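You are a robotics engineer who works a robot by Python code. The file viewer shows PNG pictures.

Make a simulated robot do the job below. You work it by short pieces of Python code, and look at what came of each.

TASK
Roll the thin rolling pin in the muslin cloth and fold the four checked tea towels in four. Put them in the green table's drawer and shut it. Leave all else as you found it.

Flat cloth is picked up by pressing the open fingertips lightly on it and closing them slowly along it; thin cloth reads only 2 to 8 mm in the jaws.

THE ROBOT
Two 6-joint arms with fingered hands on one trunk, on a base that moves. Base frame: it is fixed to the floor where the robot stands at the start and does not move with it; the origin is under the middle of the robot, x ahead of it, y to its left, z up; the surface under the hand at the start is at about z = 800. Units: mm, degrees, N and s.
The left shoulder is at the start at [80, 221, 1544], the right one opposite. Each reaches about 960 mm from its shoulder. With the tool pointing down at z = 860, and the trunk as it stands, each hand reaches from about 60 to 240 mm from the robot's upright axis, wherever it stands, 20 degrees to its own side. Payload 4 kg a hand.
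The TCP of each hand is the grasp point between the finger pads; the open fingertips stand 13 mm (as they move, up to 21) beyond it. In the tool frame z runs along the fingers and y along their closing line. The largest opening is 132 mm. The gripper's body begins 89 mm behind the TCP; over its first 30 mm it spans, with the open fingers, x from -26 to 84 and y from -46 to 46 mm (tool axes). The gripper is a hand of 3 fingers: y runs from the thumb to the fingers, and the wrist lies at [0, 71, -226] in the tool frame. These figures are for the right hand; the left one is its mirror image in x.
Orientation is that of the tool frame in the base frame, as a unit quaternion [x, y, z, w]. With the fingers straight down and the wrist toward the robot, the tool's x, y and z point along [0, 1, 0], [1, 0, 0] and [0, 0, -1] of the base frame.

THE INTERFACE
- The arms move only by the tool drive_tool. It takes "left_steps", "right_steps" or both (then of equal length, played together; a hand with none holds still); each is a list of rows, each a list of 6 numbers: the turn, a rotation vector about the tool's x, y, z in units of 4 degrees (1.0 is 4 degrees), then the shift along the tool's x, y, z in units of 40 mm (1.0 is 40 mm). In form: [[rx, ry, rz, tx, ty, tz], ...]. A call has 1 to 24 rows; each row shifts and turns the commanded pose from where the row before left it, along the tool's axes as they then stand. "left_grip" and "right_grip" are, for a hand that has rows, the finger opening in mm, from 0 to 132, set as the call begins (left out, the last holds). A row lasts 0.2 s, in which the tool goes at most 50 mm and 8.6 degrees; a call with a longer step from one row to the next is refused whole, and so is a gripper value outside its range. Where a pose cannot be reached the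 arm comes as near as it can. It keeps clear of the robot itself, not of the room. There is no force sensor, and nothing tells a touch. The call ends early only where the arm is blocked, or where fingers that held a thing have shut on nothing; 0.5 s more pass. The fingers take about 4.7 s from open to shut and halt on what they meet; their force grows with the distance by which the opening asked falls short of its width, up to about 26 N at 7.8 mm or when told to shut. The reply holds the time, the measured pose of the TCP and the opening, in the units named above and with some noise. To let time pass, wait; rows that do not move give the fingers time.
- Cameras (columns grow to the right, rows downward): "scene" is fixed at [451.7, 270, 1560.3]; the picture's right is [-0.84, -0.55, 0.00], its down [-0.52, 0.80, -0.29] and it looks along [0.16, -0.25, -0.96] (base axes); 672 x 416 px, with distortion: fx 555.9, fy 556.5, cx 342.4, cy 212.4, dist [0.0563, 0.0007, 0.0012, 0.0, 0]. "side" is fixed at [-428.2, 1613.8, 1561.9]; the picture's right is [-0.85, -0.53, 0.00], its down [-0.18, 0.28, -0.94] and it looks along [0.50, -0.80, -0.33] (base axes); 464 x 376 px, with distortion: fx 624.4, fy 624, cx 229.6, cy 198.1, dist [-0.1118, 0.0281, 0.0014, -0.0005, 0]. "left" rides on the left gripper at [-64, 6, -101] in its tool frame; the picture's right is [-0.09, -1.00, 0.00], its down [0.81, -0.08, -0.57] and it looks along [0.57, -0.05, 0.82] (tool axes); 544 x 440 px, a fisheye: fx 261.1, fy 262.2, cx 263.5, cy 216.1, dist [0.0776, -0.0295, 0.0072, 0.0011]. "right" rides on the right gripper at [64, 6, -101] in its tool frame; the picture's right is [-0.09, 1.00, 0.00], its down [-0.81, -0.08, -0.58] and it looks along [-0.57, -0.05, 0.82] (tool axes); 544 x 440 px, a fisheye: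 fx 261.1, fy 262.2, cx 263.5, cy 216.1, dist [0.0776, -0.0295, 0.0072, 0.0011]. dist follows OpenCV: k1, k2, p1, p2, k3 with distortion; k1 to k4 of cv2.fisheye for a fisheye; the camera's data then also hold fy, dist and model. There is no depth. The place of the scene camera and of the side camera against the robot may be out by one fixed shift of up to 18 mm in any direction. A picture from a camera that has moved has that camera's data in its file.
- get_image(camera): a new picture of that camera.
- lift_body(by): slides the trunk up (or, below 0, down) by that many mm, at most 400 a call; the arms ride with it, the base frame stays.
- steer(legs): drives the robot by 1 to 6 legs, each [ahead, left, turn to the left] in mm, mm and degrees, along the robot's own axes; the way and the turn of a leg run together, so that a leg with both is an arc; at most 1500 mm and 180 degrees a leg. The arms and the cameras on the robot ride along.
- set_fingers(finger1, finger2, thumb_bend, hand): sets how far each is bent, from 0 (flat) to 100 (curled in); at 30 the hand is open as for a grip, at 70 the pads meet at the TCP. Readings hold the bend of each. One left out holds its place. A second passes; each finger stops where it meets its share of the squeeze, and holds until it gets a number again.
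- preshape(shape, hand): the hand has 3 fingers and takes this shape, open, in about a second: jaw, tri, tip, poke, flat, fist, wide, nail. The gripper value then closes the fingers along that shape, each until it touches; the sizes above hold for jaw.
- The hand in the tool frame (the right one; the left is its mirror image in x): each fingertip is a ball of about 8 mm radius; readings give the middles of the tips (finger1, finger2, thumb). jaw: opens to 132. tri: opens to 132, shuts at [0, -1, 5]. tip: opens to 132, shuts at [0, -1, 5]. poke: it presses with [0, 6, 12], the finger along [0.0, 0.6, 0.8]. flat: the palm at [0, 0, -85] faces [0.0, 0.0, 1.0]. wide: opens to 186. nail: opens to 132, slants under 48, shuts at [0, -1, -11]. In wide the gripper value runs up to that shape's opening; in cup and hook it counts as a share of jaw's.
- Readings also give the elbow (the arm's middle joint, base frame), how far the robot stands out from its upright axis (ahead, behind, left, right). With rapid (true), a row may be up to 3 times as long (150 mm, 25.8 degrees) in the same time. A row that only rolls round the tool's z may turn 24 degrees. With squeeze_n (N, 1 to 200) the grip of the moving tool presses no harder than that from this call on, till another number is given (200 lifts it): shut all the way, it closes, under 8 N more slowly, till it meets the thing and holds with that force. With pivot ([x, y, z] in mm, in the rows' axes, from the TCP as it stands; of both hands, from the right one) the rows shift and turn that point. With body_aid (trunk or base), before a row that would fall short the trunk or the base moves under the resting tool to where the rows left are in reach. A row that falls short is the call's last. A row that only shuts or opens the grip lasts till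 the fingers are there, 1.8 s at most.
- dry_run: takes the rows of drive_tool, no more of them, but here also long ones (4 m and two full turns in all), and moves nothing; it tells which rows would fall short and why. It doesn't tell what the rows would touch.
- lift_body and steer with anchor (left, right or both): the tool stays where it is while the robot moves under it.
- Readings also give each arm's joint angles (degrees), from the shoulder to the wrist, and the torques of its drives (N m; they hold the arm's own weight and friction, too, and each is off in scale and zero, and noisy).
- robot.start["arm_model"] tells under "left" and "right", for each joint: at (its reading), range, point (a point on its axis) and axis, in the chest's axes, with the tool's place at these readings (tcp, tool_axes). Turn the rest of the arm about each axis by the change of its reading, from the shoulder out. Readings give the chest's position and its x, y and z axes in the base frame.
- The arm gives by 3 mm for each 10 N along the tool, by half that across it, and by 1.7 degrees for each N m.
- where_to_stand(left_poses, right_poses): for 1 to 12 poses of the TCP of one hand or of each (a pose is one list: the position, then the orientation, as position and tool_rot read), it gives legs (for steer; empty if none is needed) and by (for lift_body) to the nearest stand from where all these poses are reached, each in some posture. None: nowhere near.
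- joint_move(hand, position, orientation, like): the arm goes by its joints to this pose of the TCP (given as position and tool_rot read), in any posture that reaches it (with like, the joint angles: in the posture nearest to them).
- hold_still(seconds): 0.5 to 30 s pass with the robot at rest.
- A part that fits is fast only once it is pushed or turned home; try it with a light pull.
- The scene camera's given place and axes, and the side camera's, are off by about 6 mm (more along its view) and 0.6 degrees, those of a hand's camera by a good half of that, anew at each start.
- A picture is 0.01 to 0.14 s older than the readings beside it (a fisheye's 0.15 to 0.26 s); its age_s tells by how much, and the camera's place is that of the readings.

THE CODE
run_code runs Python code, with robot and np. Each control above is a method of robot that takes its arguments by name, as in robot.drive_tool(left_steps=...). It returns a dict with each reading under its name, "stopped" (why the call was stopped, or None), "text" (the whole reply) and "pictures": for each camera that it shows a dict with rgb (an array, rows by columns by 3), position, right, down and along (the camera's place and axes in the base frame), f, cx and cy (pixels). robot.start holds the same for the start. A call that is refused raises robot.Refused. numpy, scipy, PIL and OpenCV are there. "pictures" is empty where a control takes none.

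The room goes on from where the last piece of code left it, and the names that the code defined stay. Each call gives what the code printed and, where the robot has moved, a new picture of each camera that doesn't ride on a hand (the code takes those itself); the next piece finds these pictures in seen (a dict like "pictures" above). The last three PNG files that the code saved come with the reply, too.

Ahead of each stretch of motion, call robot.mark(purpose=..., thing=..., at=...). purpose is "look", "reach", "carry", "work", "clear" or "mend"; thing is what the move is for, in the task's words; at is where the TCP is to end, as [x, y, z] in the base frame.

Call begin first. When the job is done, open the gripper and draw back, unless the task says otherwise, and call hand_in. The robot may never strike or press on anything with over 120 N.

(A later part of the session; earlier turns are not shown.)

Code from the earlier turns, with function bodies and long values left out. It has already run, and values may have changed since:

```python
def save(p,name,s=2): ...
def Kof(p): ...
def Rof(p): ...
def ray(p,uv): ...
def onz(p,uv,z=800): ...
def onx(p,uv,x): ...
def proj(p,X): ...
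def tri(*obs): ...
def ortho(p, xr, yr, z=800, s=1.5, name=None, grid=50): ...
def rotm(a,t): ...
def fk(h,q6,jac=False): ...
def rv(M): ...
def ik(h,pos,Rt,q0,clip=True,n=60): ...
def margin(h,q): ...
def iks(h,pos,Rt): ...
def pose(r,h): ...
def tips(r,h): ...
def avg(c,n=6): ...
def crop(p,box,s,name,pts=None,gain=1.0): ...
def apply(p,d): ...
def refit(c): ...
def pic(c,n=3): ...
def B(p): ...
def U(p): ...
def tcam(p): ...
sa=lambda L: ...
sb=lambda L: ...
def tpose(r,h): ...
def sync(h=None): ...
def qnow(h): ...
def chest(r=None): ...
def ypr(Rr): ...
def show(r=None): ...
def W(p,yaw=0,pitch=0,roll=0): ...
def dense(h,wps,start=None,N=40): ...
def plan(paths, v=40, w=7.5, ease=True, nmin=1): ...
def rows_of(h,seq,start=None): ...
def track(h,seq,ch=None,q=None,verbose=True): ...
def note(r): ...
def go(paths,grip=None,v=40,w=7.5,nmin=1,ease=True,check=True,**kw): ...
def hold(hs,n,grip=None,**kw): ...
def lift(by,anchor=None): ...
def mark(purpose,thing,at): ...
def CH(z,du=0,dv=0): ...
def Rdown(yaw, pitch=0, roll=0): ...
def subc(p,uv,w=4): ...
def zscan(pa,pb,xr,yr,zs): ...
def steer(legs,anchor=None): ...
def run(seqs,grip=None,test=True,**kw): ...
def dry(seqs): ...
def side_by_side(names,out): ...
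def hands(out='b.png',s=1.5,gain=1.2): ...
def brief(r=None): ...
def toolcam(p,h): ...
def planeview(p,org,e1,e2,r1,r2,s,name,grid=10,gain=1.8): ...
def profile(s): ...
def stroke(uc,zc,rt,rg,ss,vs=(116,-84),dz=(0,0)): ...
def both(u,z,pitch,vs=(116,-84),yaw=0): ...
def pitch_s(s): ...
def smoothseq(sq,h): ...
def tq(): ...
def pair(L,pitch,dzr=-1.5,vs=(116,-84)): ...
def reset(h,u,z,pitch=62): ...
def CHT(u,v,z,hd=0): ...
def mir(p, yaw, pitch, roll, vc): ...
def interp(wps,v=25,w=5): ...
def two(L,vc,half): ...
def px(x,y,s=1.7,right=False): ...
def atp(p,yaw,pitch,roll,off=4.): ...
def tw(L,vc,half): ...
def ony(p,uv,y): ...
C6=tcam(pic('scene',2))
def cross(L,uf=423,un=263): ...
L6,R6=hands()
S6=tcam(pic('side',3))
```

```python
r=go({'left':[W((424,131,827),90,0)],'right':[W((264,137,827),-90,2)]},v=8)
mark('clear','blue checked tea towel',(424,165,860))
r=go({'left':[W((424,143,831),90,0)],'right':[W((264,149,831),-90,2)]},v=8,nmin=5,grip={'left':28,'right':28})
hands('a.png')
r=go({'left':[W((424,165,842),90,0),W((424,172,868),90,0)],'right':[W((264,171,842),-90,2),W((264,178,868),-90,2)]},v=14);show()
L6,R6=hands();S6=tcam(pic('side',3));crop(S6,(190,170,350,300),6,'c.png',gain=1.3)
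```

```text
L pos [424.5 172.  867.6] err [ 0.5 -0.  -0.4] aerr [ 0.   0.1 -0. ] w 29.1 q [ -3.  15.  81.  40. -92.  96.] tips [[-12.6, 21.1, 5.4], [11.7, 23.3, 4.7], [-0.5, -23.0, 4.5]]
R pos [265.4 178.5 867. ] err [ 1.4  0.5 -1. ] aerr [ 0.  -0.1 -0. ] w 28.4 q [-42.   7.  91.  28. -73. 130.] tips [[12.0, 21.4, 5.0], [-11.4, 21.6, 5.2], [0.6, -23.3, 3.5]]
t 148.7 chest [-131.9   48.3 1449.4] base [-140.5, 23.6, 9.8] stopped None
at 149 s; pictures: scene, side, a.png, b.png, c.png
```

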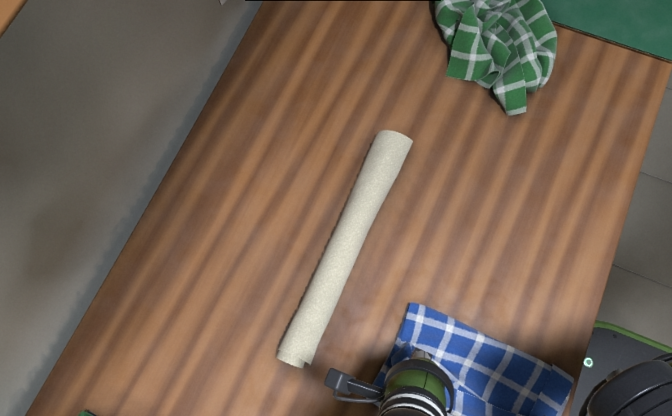

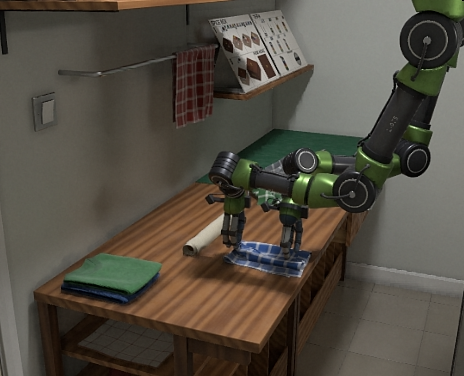

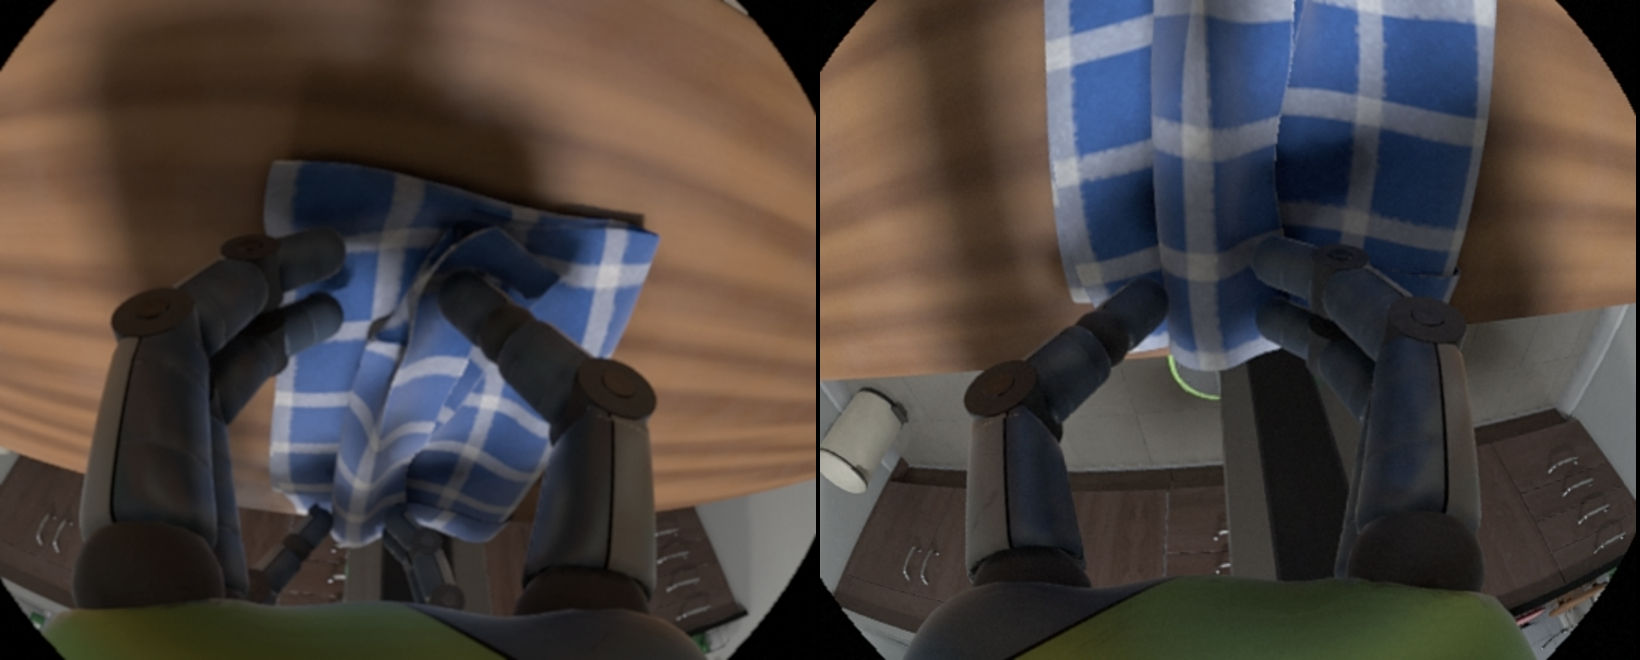

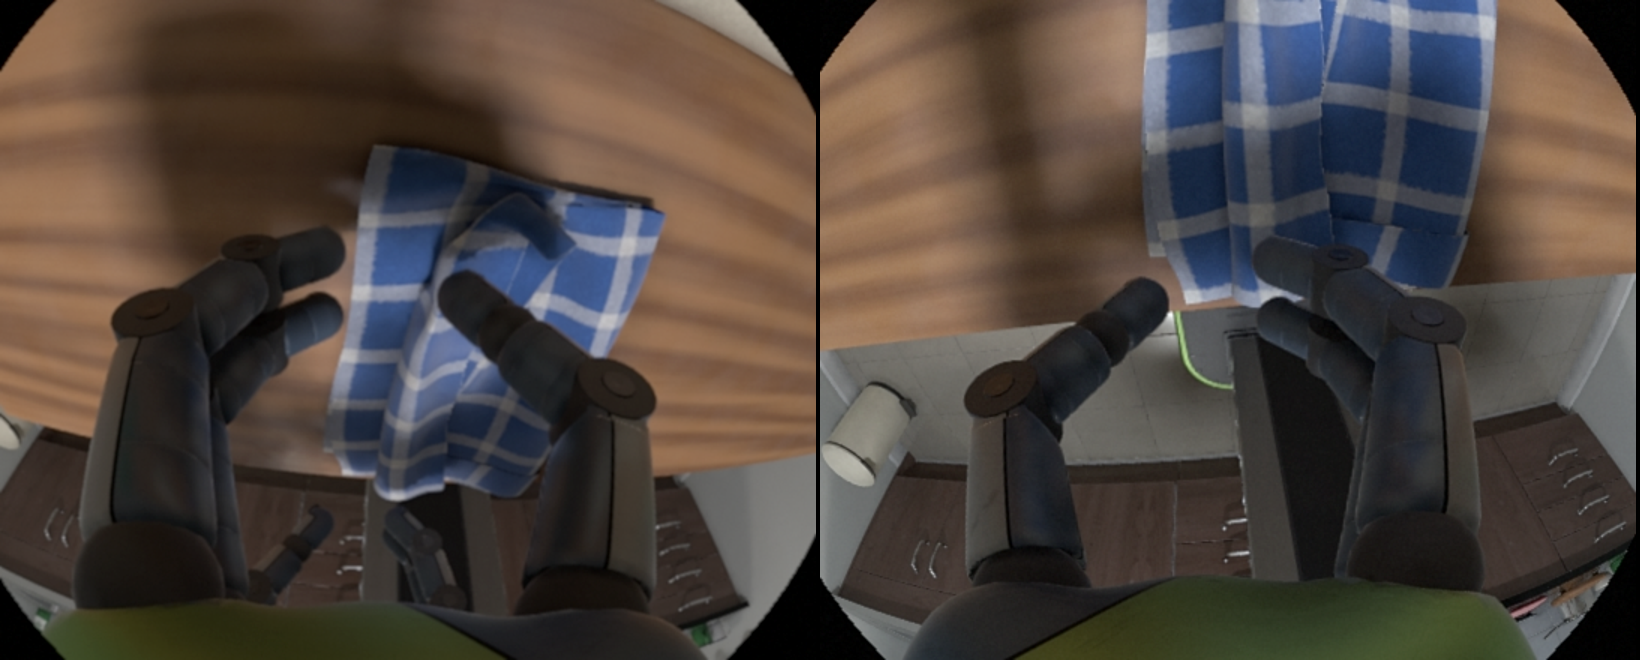

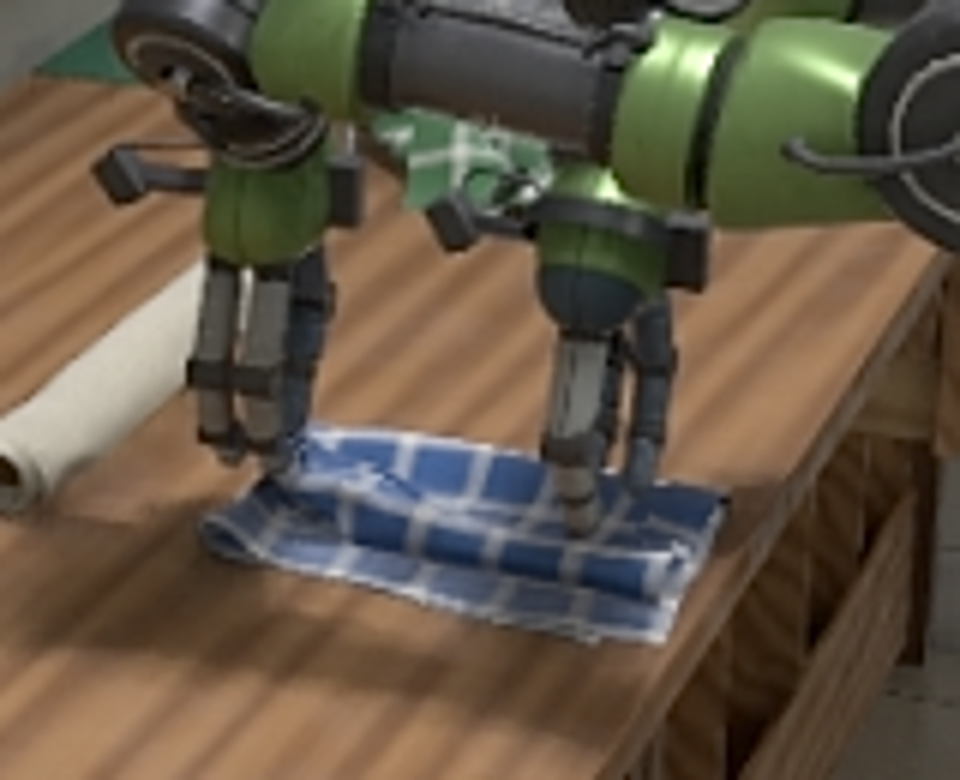

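```python
ortho(L6,(200,480),(20,240),816,3,'l.png',grid=20);ortho(R6,(200,480),(20,240),816,3,'r.png',grid=20);side_by_side(['l.png','r.png'],'a.png')
crop(L6,(200,70,460,340),4,'b.png',gain=1.5)
print('corner',tri((L6,px(576,244,1.5)),(S6,(189.6+345/6,169.6+440/6))))
for uv in [(445,455),(385,495)]:print(onz(L6,[px(*uv,1.5)],815))
```

```text
corner (array([426.1,  88. , 818.8]), [8.6, 8.6])
[[281.7 126.5 815. ]]
[[228.  161.6 815. ]]
at 149 s; pictures: a.png, b.png
```

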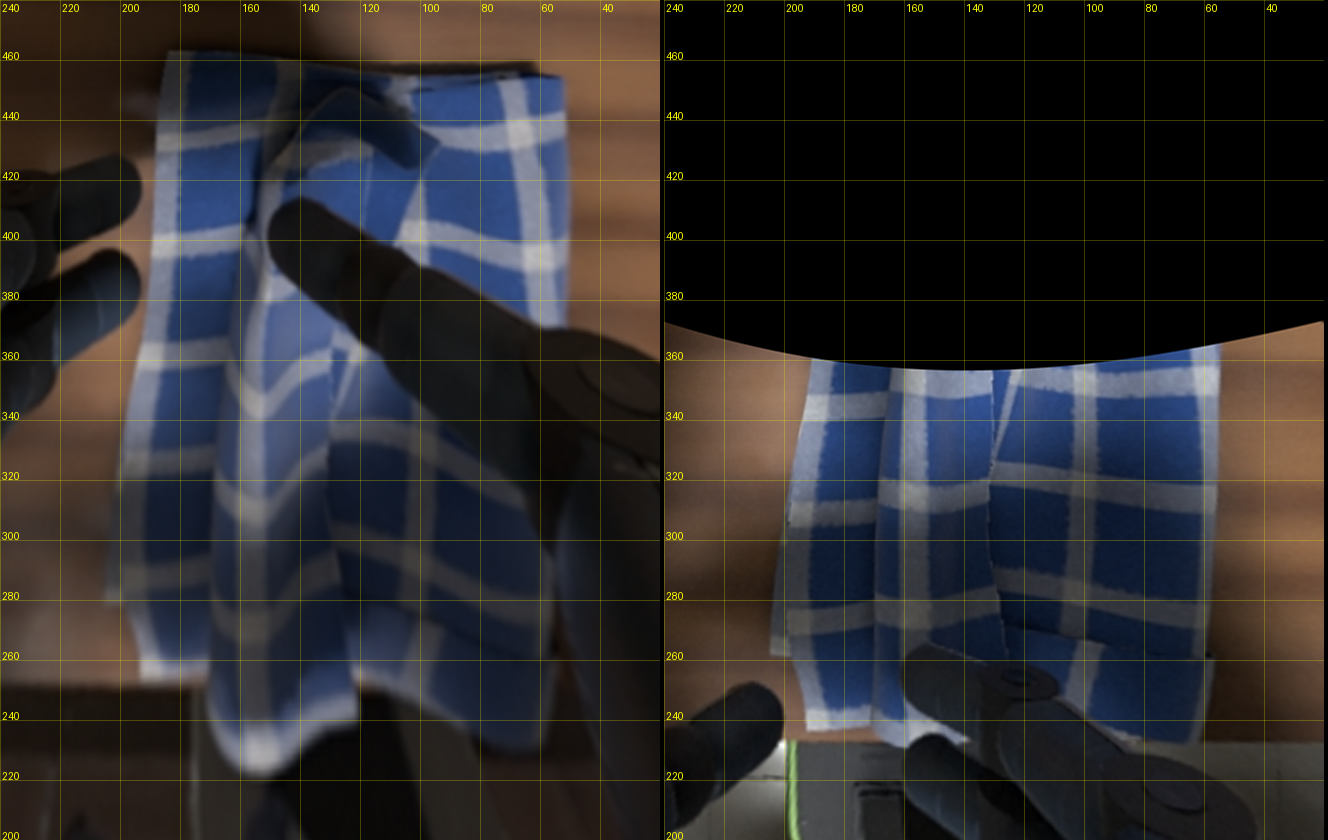

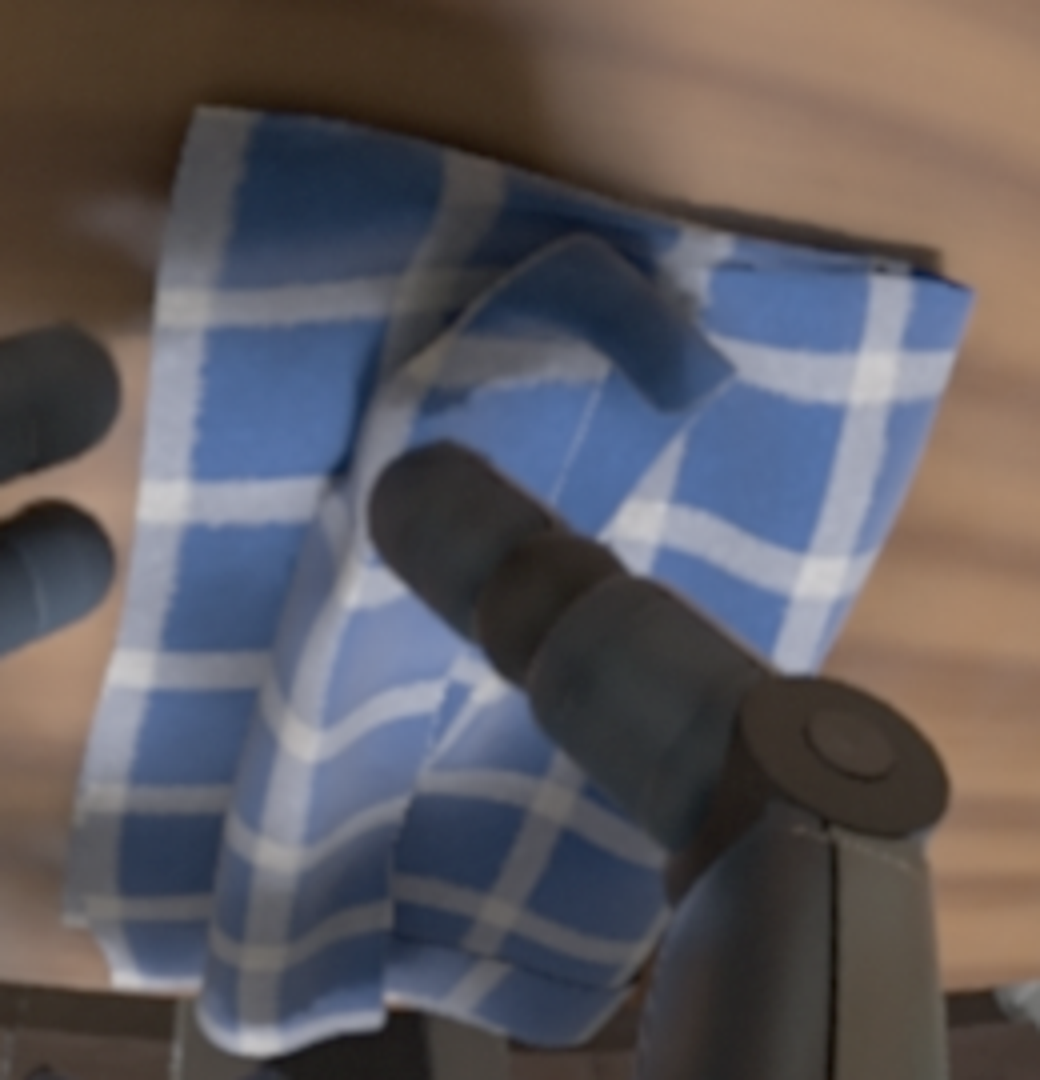

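```python
mark('mend','blue checked tea towel',(412,255,828))
r=go({'left':[W((414,146,850),90,0),W((412,141,822),90,0)],'right':[W((282,165,850),-90,2),W((285,162,820),-90,2)]},v=12,nmin=11,grip={'left':92,'right':92});brief()
hands('a.png')
r=go({'left':[W((412,185,820.5),90,0),W((412,225,825),90,0),W((412,255,828),90,0),W((412,265,862),90,0)],
      'right':[W((285,200,820),-90,2),W((285,238,825),-90,2),W((285,265,828),-90,2),W((285,273,862),-90,2)]},v=12);show()
L6,R6=hands();S6=tcam(pic('side',3));C6=tcam(pic('scene',3));ortho(C6,(200,500),(-20,260),812,3,'c.png',grid=20)
```

```text
L cmd z 822.0 err [ 0.8 -0.4  0.2] aerr [ 0.   0.2 -0. ] w 93.3 tipz [816.7 815.8 816.8] tq [13.37, 5.04, 0.19]
R cmd z 820.0 err [ 1.3  0.5 -0.8] aerr [ 0.  -0.1 -0. ] w 92.1 tipz [815.4 815.2 812.8] tq [13.27, 6.75, 0.59]
L pos [413.1 265.4 861.4] err [ 1.1  0.4 -0.6] aerr [-0.1  0.2 -0. ] w 93.5 q [  8.  14.  81.  40. -99.  87.] tips [[-12.6, 53.7, 5.5], [12.1, 54.2, 6.5], [-0.2, -55.6, 5.4]]
R pos [287.2 273.9 860.5] err [ 2.2  0.9 -1.5] aerr [-0.1 -0.1 -0. ] w 92.5 q [-48.  21.  72.  27. -65. 133.] tips [[12.1, 53.9, 5.7], [-12.9, 53.9, 5.9], [0.4, -55.5, 4.5]]
t 154.6 chest [-131.7   49.  1449.4] base [-140.5, 23.6, 9.8] stopped None
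at 155 s; pictures: scene, side, a.png, b.png, c.png
```

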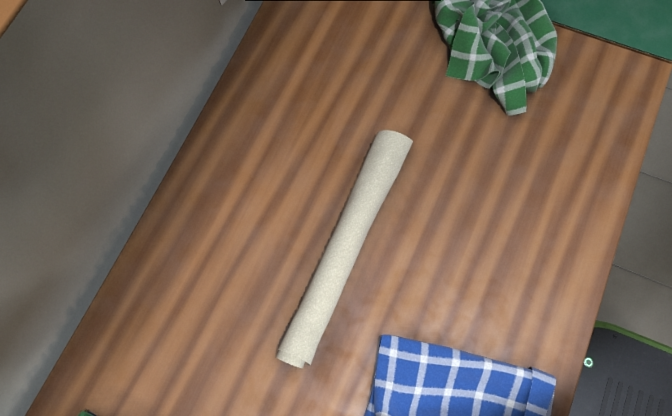

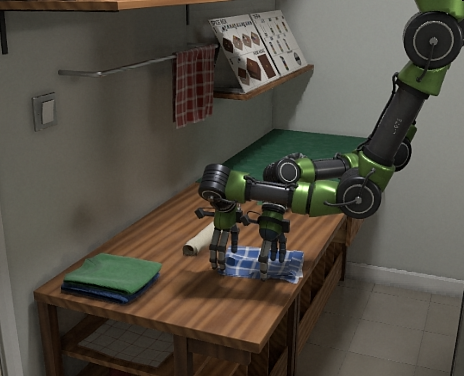

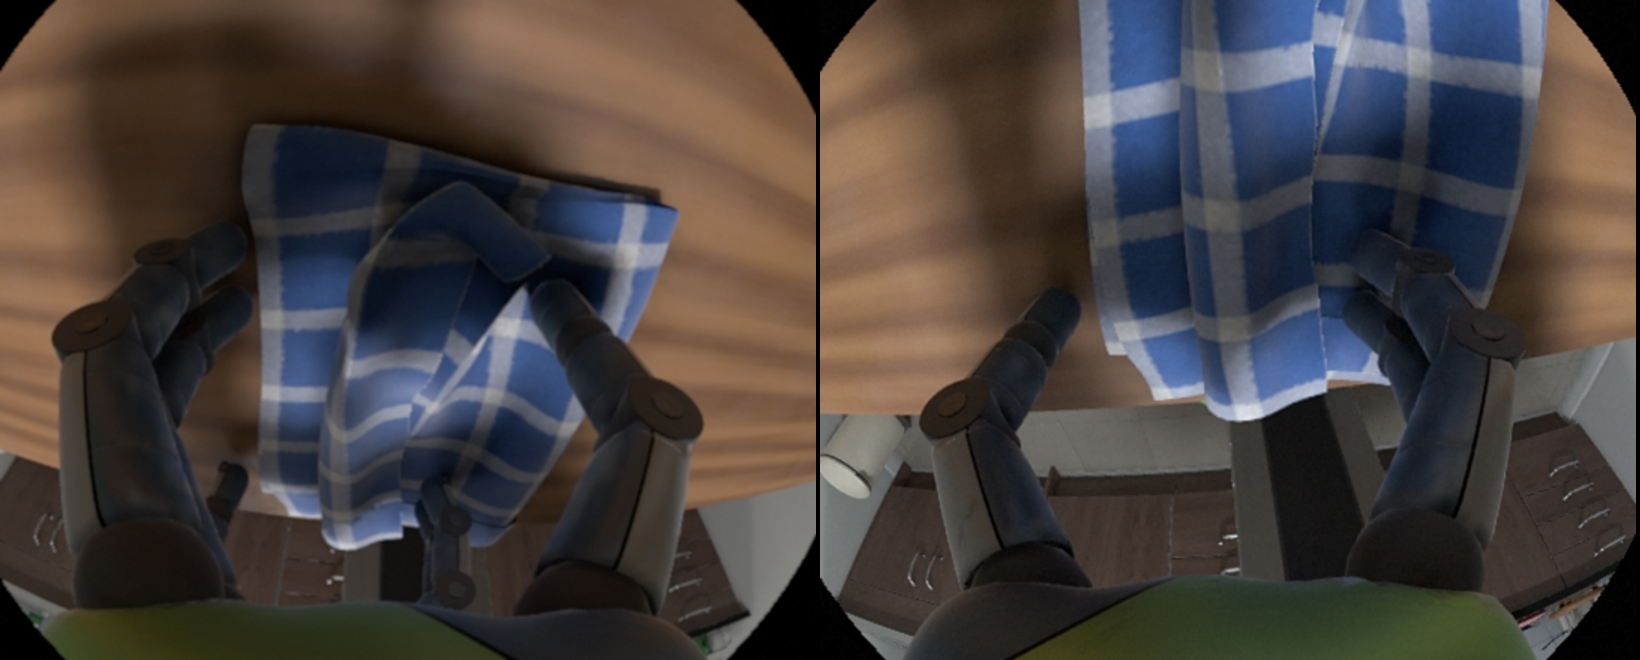

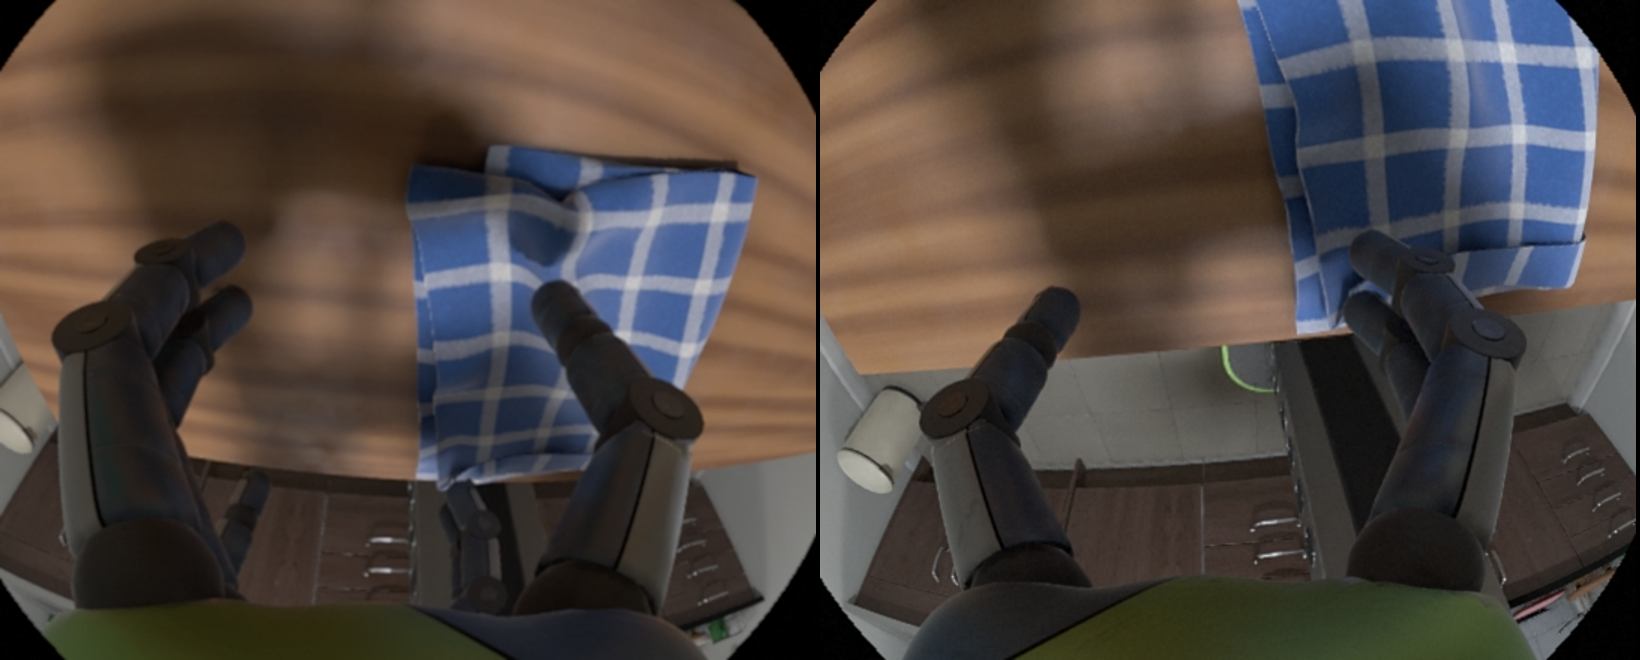

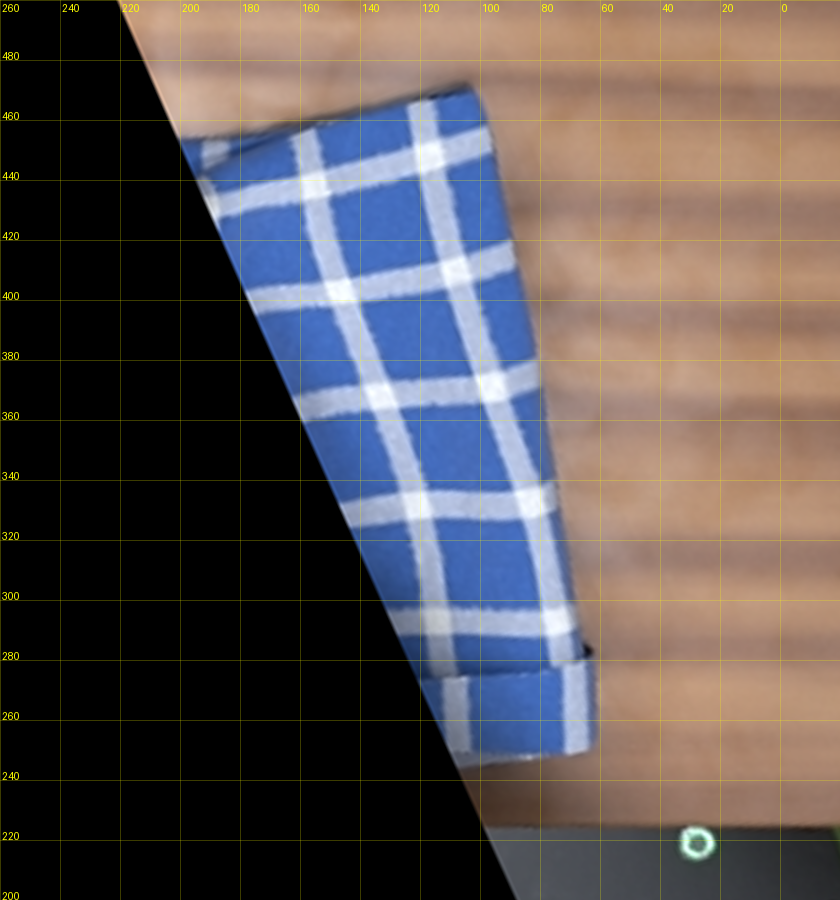

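```python
ortho(L6,(200,490),(40,320),810,2.6,'l.png',grid=20);ortho(R6,(200,490),(40,320),810,2.6,'r.png',grid=20);side_by_side(['l.png','r.png'],'a.png')
crop(R6,(250,0,544,260),4,'b.png',gain=1.4);crop(S6,(200,225,320,300),9,'c.png',gain=1.3)
```

```text
at 155 s; pictures: a.png, b.png, c.png
```

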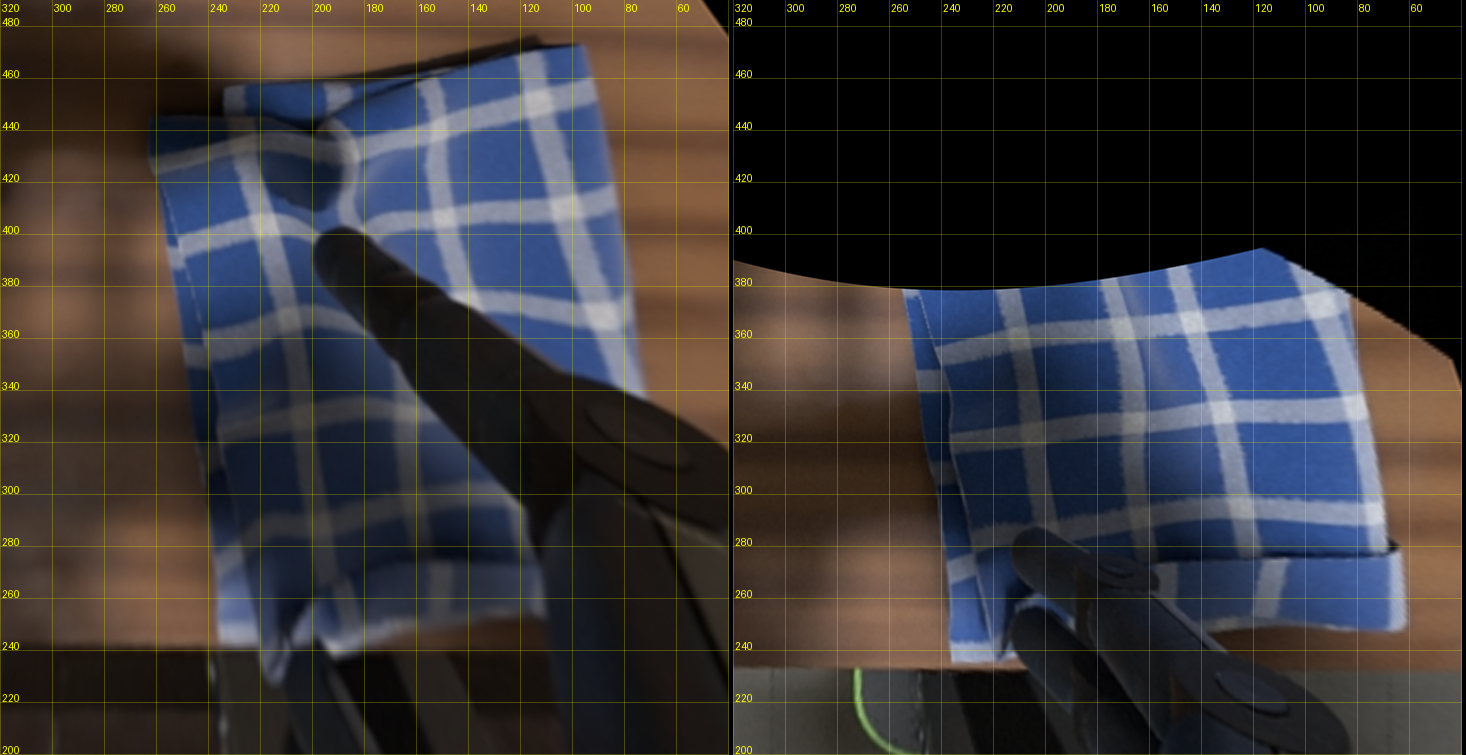

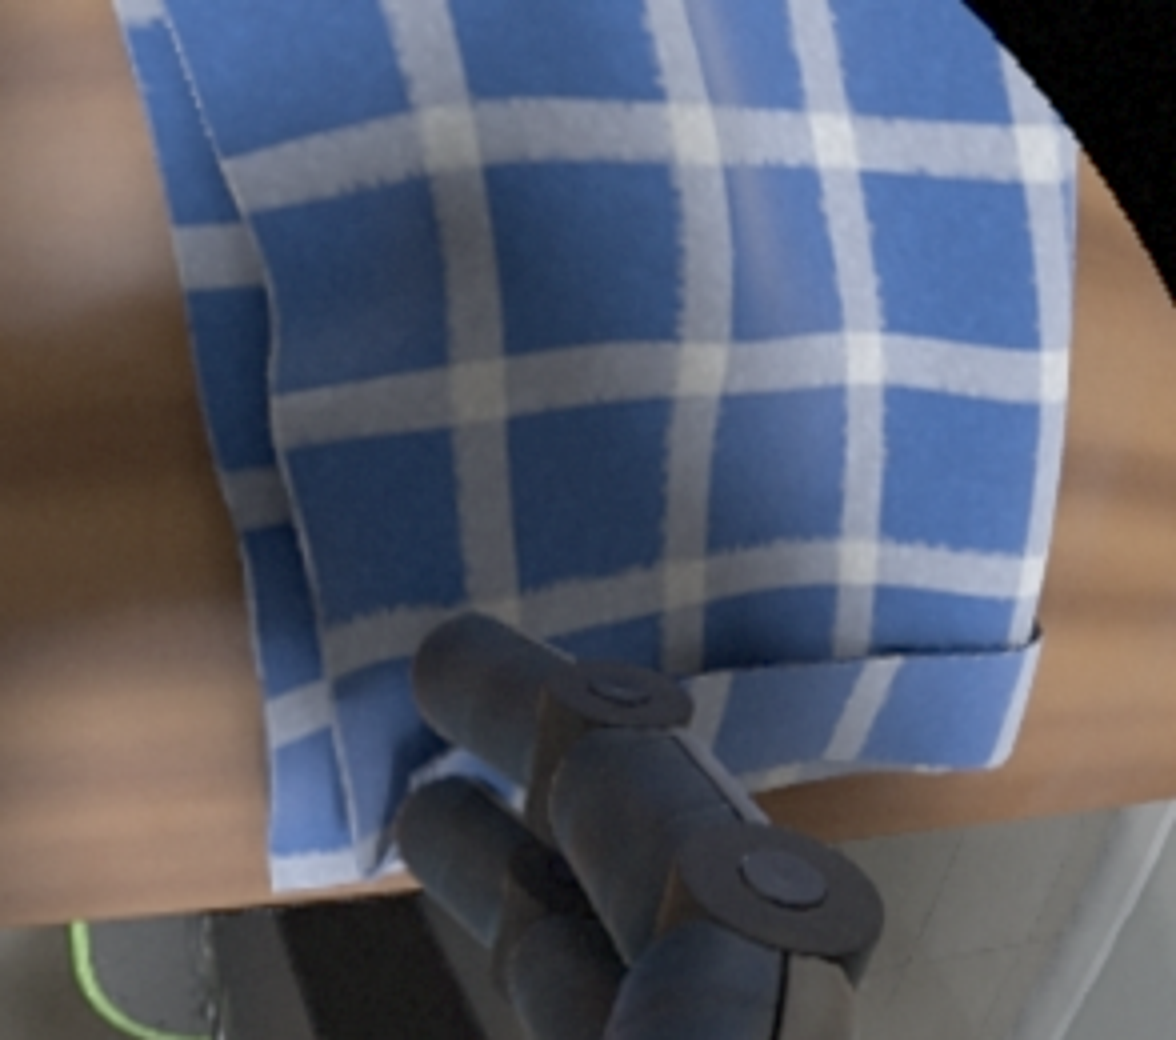

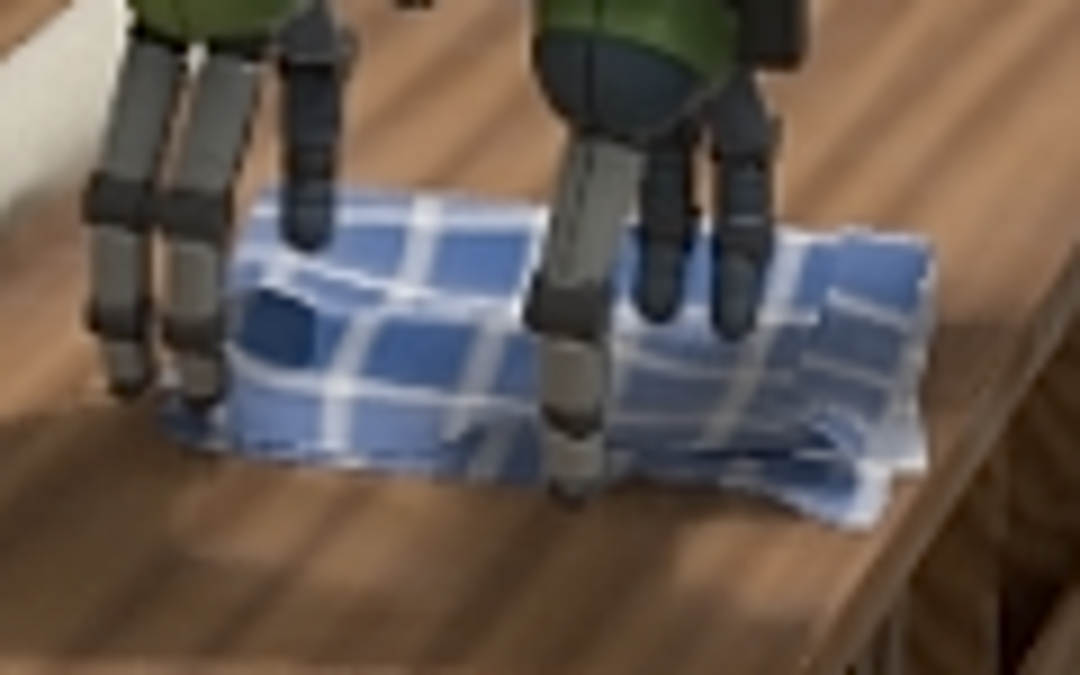

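```python
def xs(L,uf,un,yl=90,yr=-90,dv=(0,0)):
    # L: (v,z,pitch,lean) ; lean tips the fingers forward
    return {'left':[atp((uf,v+dv[0],z),yl,2+p,-le) for v,z,p,le in L],'right':[atp((un,v+dv[1],z),yr,2-p,le) for v,z,p,le in L]}
print(Rdown(90,0,-20)[:,2],Rdown(-90,0,20)[:,2])
c0=chest()
for cz in (1549,1585):
  for le in (0,15,25):
    T_=xs([(230,812,0,0),(225,950,0,le*.6),(245,1110,0,le),(160,1030,0,le),(90,965,0,le*.6),(150,900,0,le*.3),(200,822,0,0)],425,288)
    print(cz,le)
    for h in T_:track(h,interp(T_[h]),(c0[0]*[1,1,0]+[0,0,cz],c0[1]))
```

```text
[ 0.3 -0.  -0.9] [ 0.3  0.  -0.9]
1549 0
left n 30 maxerr 0.1 qmin [ -14.   16.   45.   37. -115.   76.] qmax [  4.  23.  98.  43. -72. 105.] maxstep 7.0 end [ -1.  23.  45.  40. -72.  77.] elbow [ 123.  267. 1218.] wrist [ 425.  263. 1054.]
right n 30 maxerr 0.0 qmin [-46.   2.  50.  25. -89. 112.] qmax [-30.  22.  99.  37. -48. 142.] maxstep 8.0 end [-42.  18.  52.  37. -49. 112.] elbow [  58.  -69. 1205.] wrist [ 288.  137. 1054.]
1549 15
left n 30 maxerr 0.0 qmin [ -15.    8.   45.   35. -106.   76.] qmax [  5.  23. 110.  41. -72. 100.] maxstep 9.0 end [ -1.  23.  45.  40. -72.  77.] elbow [ 123.  267. 1218.] wrist [ 425.  263. 1054.]
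right n 30 maxerr 0.0 qmin [-51.  -2.  51.  14. -81. 112.] qmax [-33.  20. 106.  37. -47. 138.] maxstep 9.0 end [-42.  18.  52.  37. -49. 112.] elbow [  58.  -69. 1205.] wrist [ 288.  137. 1054.]
1549 25
left n 30 maxerr 0.0 qmin [-16.   2.  45.  34. -98.  75.] qmax [  6.  23. 115.  41. -72.  97.] maxstep 9.0 end [ -1.  23.  45.  40. -72.  77.] elbow [ 123.  267. 1218.] wrist [ 425.  263. 1054.]
right n 30 maxerr 0.0 qmin [-55.  -5.  52.   5. -75. 112.] qmax [-35.  20. 109.  37. -47. 136.] maxstep 10.0 end [-42.  18.  52.  37. -49. 112.] elbow [  58.  -69. 1205.] wrist [ 288.  137. 1054.]
1585 0
left n 30 maxerr 0.2 qmin [ -14.   16.   23.   37. -111.   67.] qmax [  4.  31.  95.  44. -62. 102.] maxstep 14.0 end [ -1.  31.  23.  44. -62.  67.] elbow [ 169.  267. 1284.] wrist [ 425.  263. 1054.]
right n 30 maxerr 0.3 qmin [-46.   2.  34.  26. -84. 103.] qmax [-30.  27.  94.  44. -40. 140.] maxstep 12.0 end [-42.  24.  37.  44. -41. 103.] elbow [  81.  -48. 1257.] wrist [ 288.  137. 1054.]
1585 15
left n 30 maxerr 0.2 qmin [ -15.    7.   23.   36. -101.   67.] qmax [  5.  31. 106.  44. -62.  97.] maxstep 16.0 end [ -1.  31.  23.  44. -62.  67.] elbow [ 169.  267. 1284.] wrist [ 425.  263. 1054.]
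right n 30 maxerr 0.3 qmin [-51.  -2.  36.  14. -76. 103.] qmax [-33.  26. 102.  44. -40. 137.] maxstep 13.0 end [-42.  24.  37.  44. -42. 103.] elbow [  81.  -48. 1257.] wrist [ 288.  137. 1054.]
1585 25
left n 30 maxerr 0.2 qmin [-16.   1.  23.  35. -93.  67.] qmax [  6.  31. 111.  44. -62.  94.] maxstep 18.0 end [ -1.  31.  23.  44. -62.  67.] elbow [ 169.  267. 1284.] wrist [ 425.  263. 1054.]
right n 30 maxerr 0.3 qmin [-55.  -5.  37.   6. -69. 103.] qmax [-35.  25. 104.  44. -39. 136.] maxstep 14.0 end [-42.  24.  37.  44. -42. 103.] elbow [  81.  -48. 1257.] wrist [ 288.  137. 1054.]
at 155 s; pictures: none, as the robot has not moved
```

```python
mark('mend','blue checked tea towel',(425,241,815))
r=go({'left':[W((424,243,845),90,2),W((425,241,826),90,2),W((425,241,814.5),90,2)],'right':[W((286,222,845),-90,2),W((286,218,826),-90,2),W((286,218,815),-90,2)]},v=8,nmin=14,grip={'left':22,'right':24});brief()
hands('a.png')
r=hold(['left','right'],1,grip={'left':0,'right':0});brief()
lift(100);show()
L6,R6=hands();S6=tcam(pic('side',2));crop(S6,(190,170,350,300),6,'c.png',gain=1.3)
```

```text
L cmd z 814.5 err [ 1.  -0.6  2.7] aerr [-0.3 -0.1 -0. ] w 22.4 tipz [812.9 813.  813.7] tq [11.01, 2.47, 0.1]
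R cmd z 815.0 err [1.9 1.  2.2] aerr [-0.1 -0.1 -0. ] w 25.3 tipz [812.  812.9 812.6] tq [12.01, 4.32, 0.64]
L cmd z 814.5 err [ 0.5 -0.1  0.6] aerr [-0.  -0.1 -0. ] w 0.0 tipz [812.1 812.1 813.8] tq [12.73, 4.67, 0.31]
R cmd z 815.0 err [1.8 1.7 0.9] aerr [ 0.  -0.2 -0.2] w 7.8 tipz [813.3 814.8 815.8] tq [12.22, 5.93, 0.49]
L pos [426.4 240.8 913.6] err [ 1.4 -0.2 -0.9] aerr [-0.2  0.1 -0. ] w 0.0 q [  4.  16.  70.  38. -90.  85.] tips [[-11.7, -0.1, 3.0], [13.0, -0.6, 3.1], [0.8, -4.0, 0.6]]
R pos [287.7 218.8 913.6] err [ 1.7  0.8 -1.4] aerr [-0.1 -0.1 -0. ] w 6.8 q [-44.  15.  73.  30. -62. 126.] tips [[12.3, 8.1, 2.9], [-12.5, 8.5, 1.4], [-0.3, -2.3, 0.0]]
t 161.7 chest [-131.2   48.8 1549.7] base [-140.5, 23.6, 9.8] stopped None
at 162 s; pictures: scene, side, a.png, b.png, c.png
```

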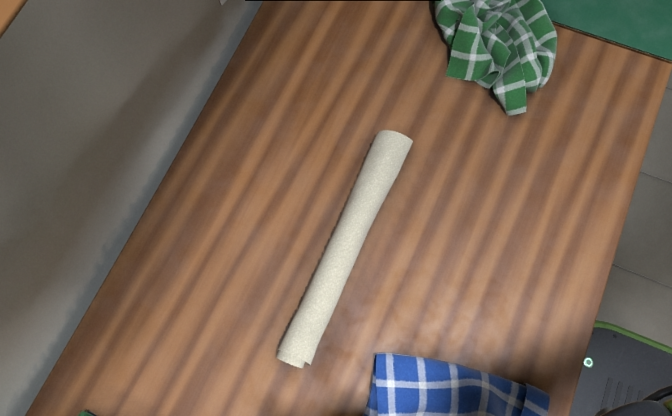

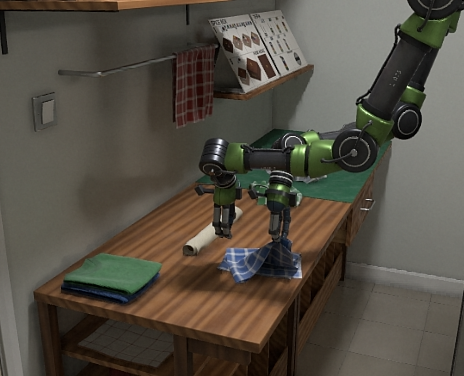

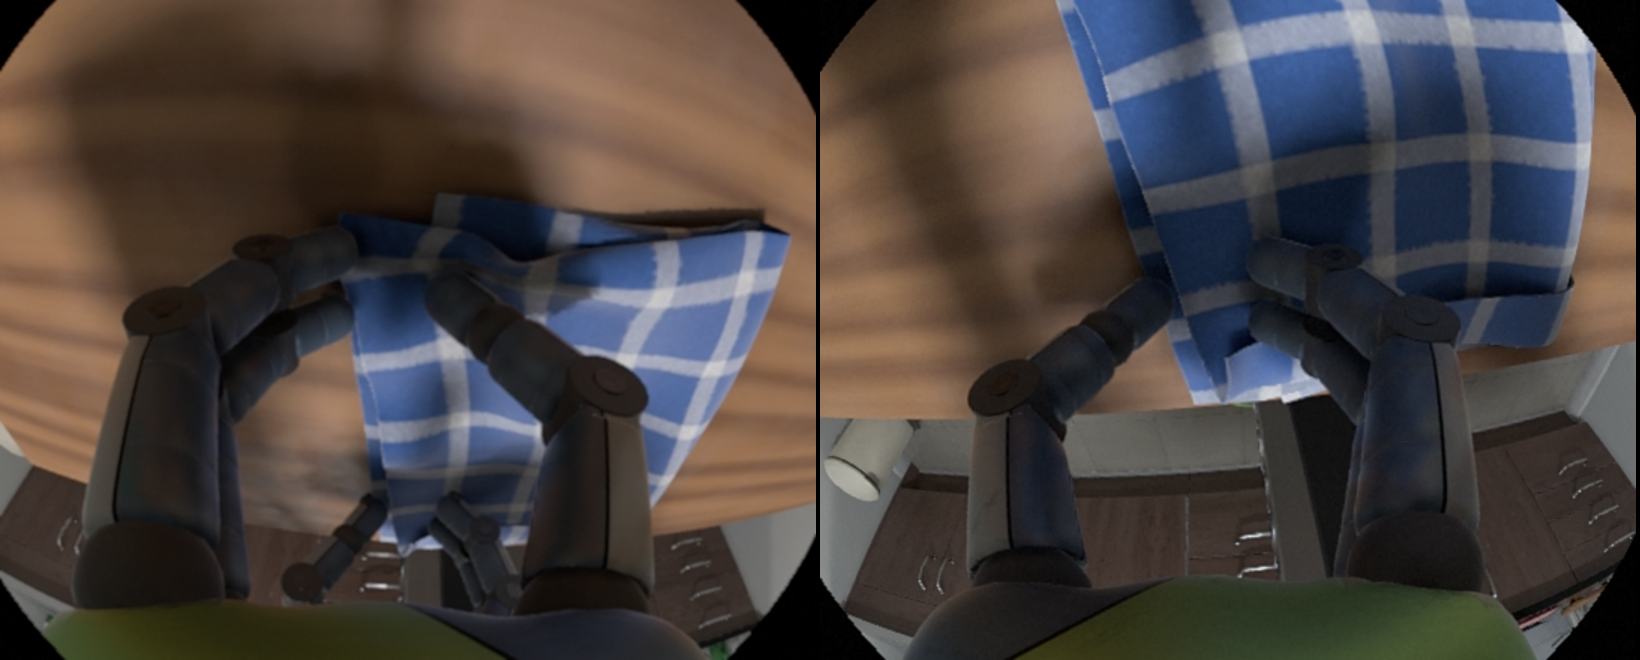

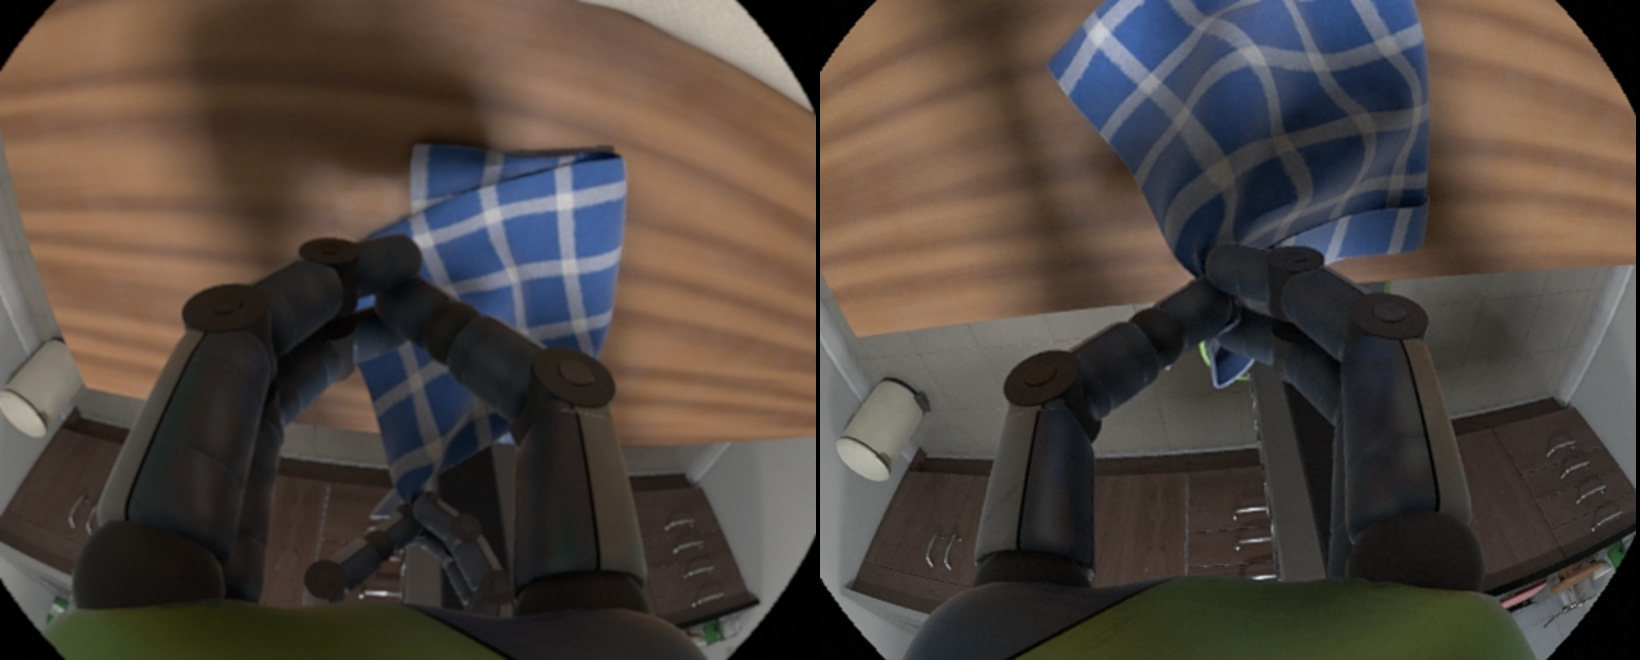

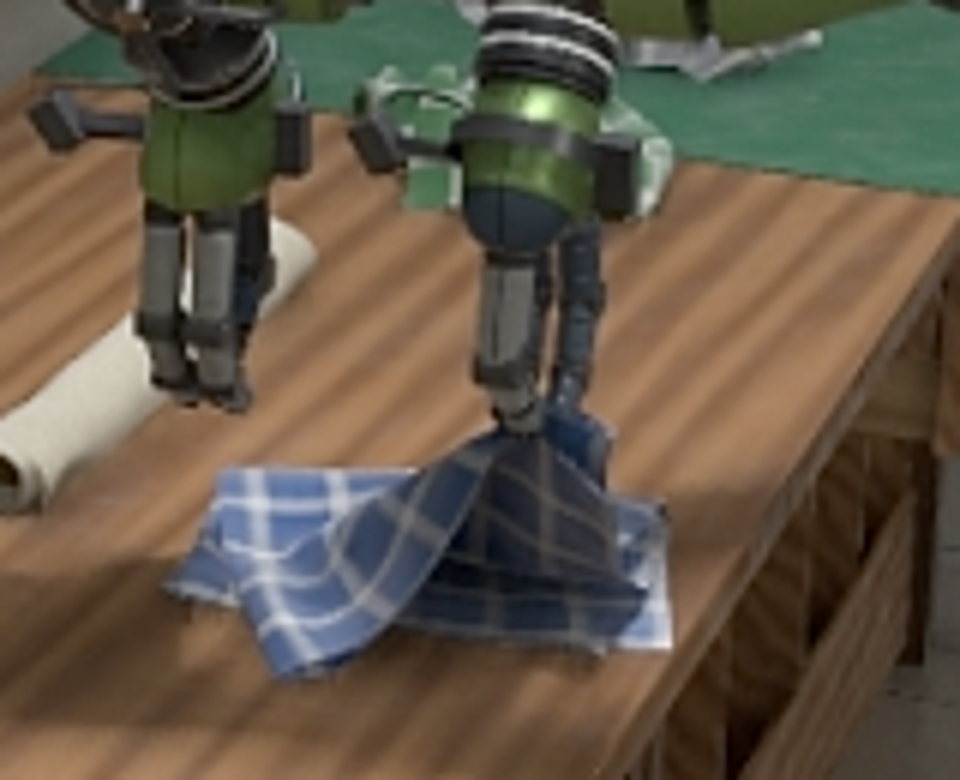

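```python
print(tri((R6,px(1050,65,1.5,True)),(S6,(189.6+283/6,169.6+680/6))))
ortho(R6,(200,490),(60,340),808,2.6,'r.png',grid=20);ortho(L6,(200,490),(60,340),808,2.6,'l.png',grid=20);side_by_side(['l.png','r.png'],'a.png')
```

```text
(array([372.2, 290.8, 800.9]), [0.5, 0.5])
at 162 s; pictures: a.png
```

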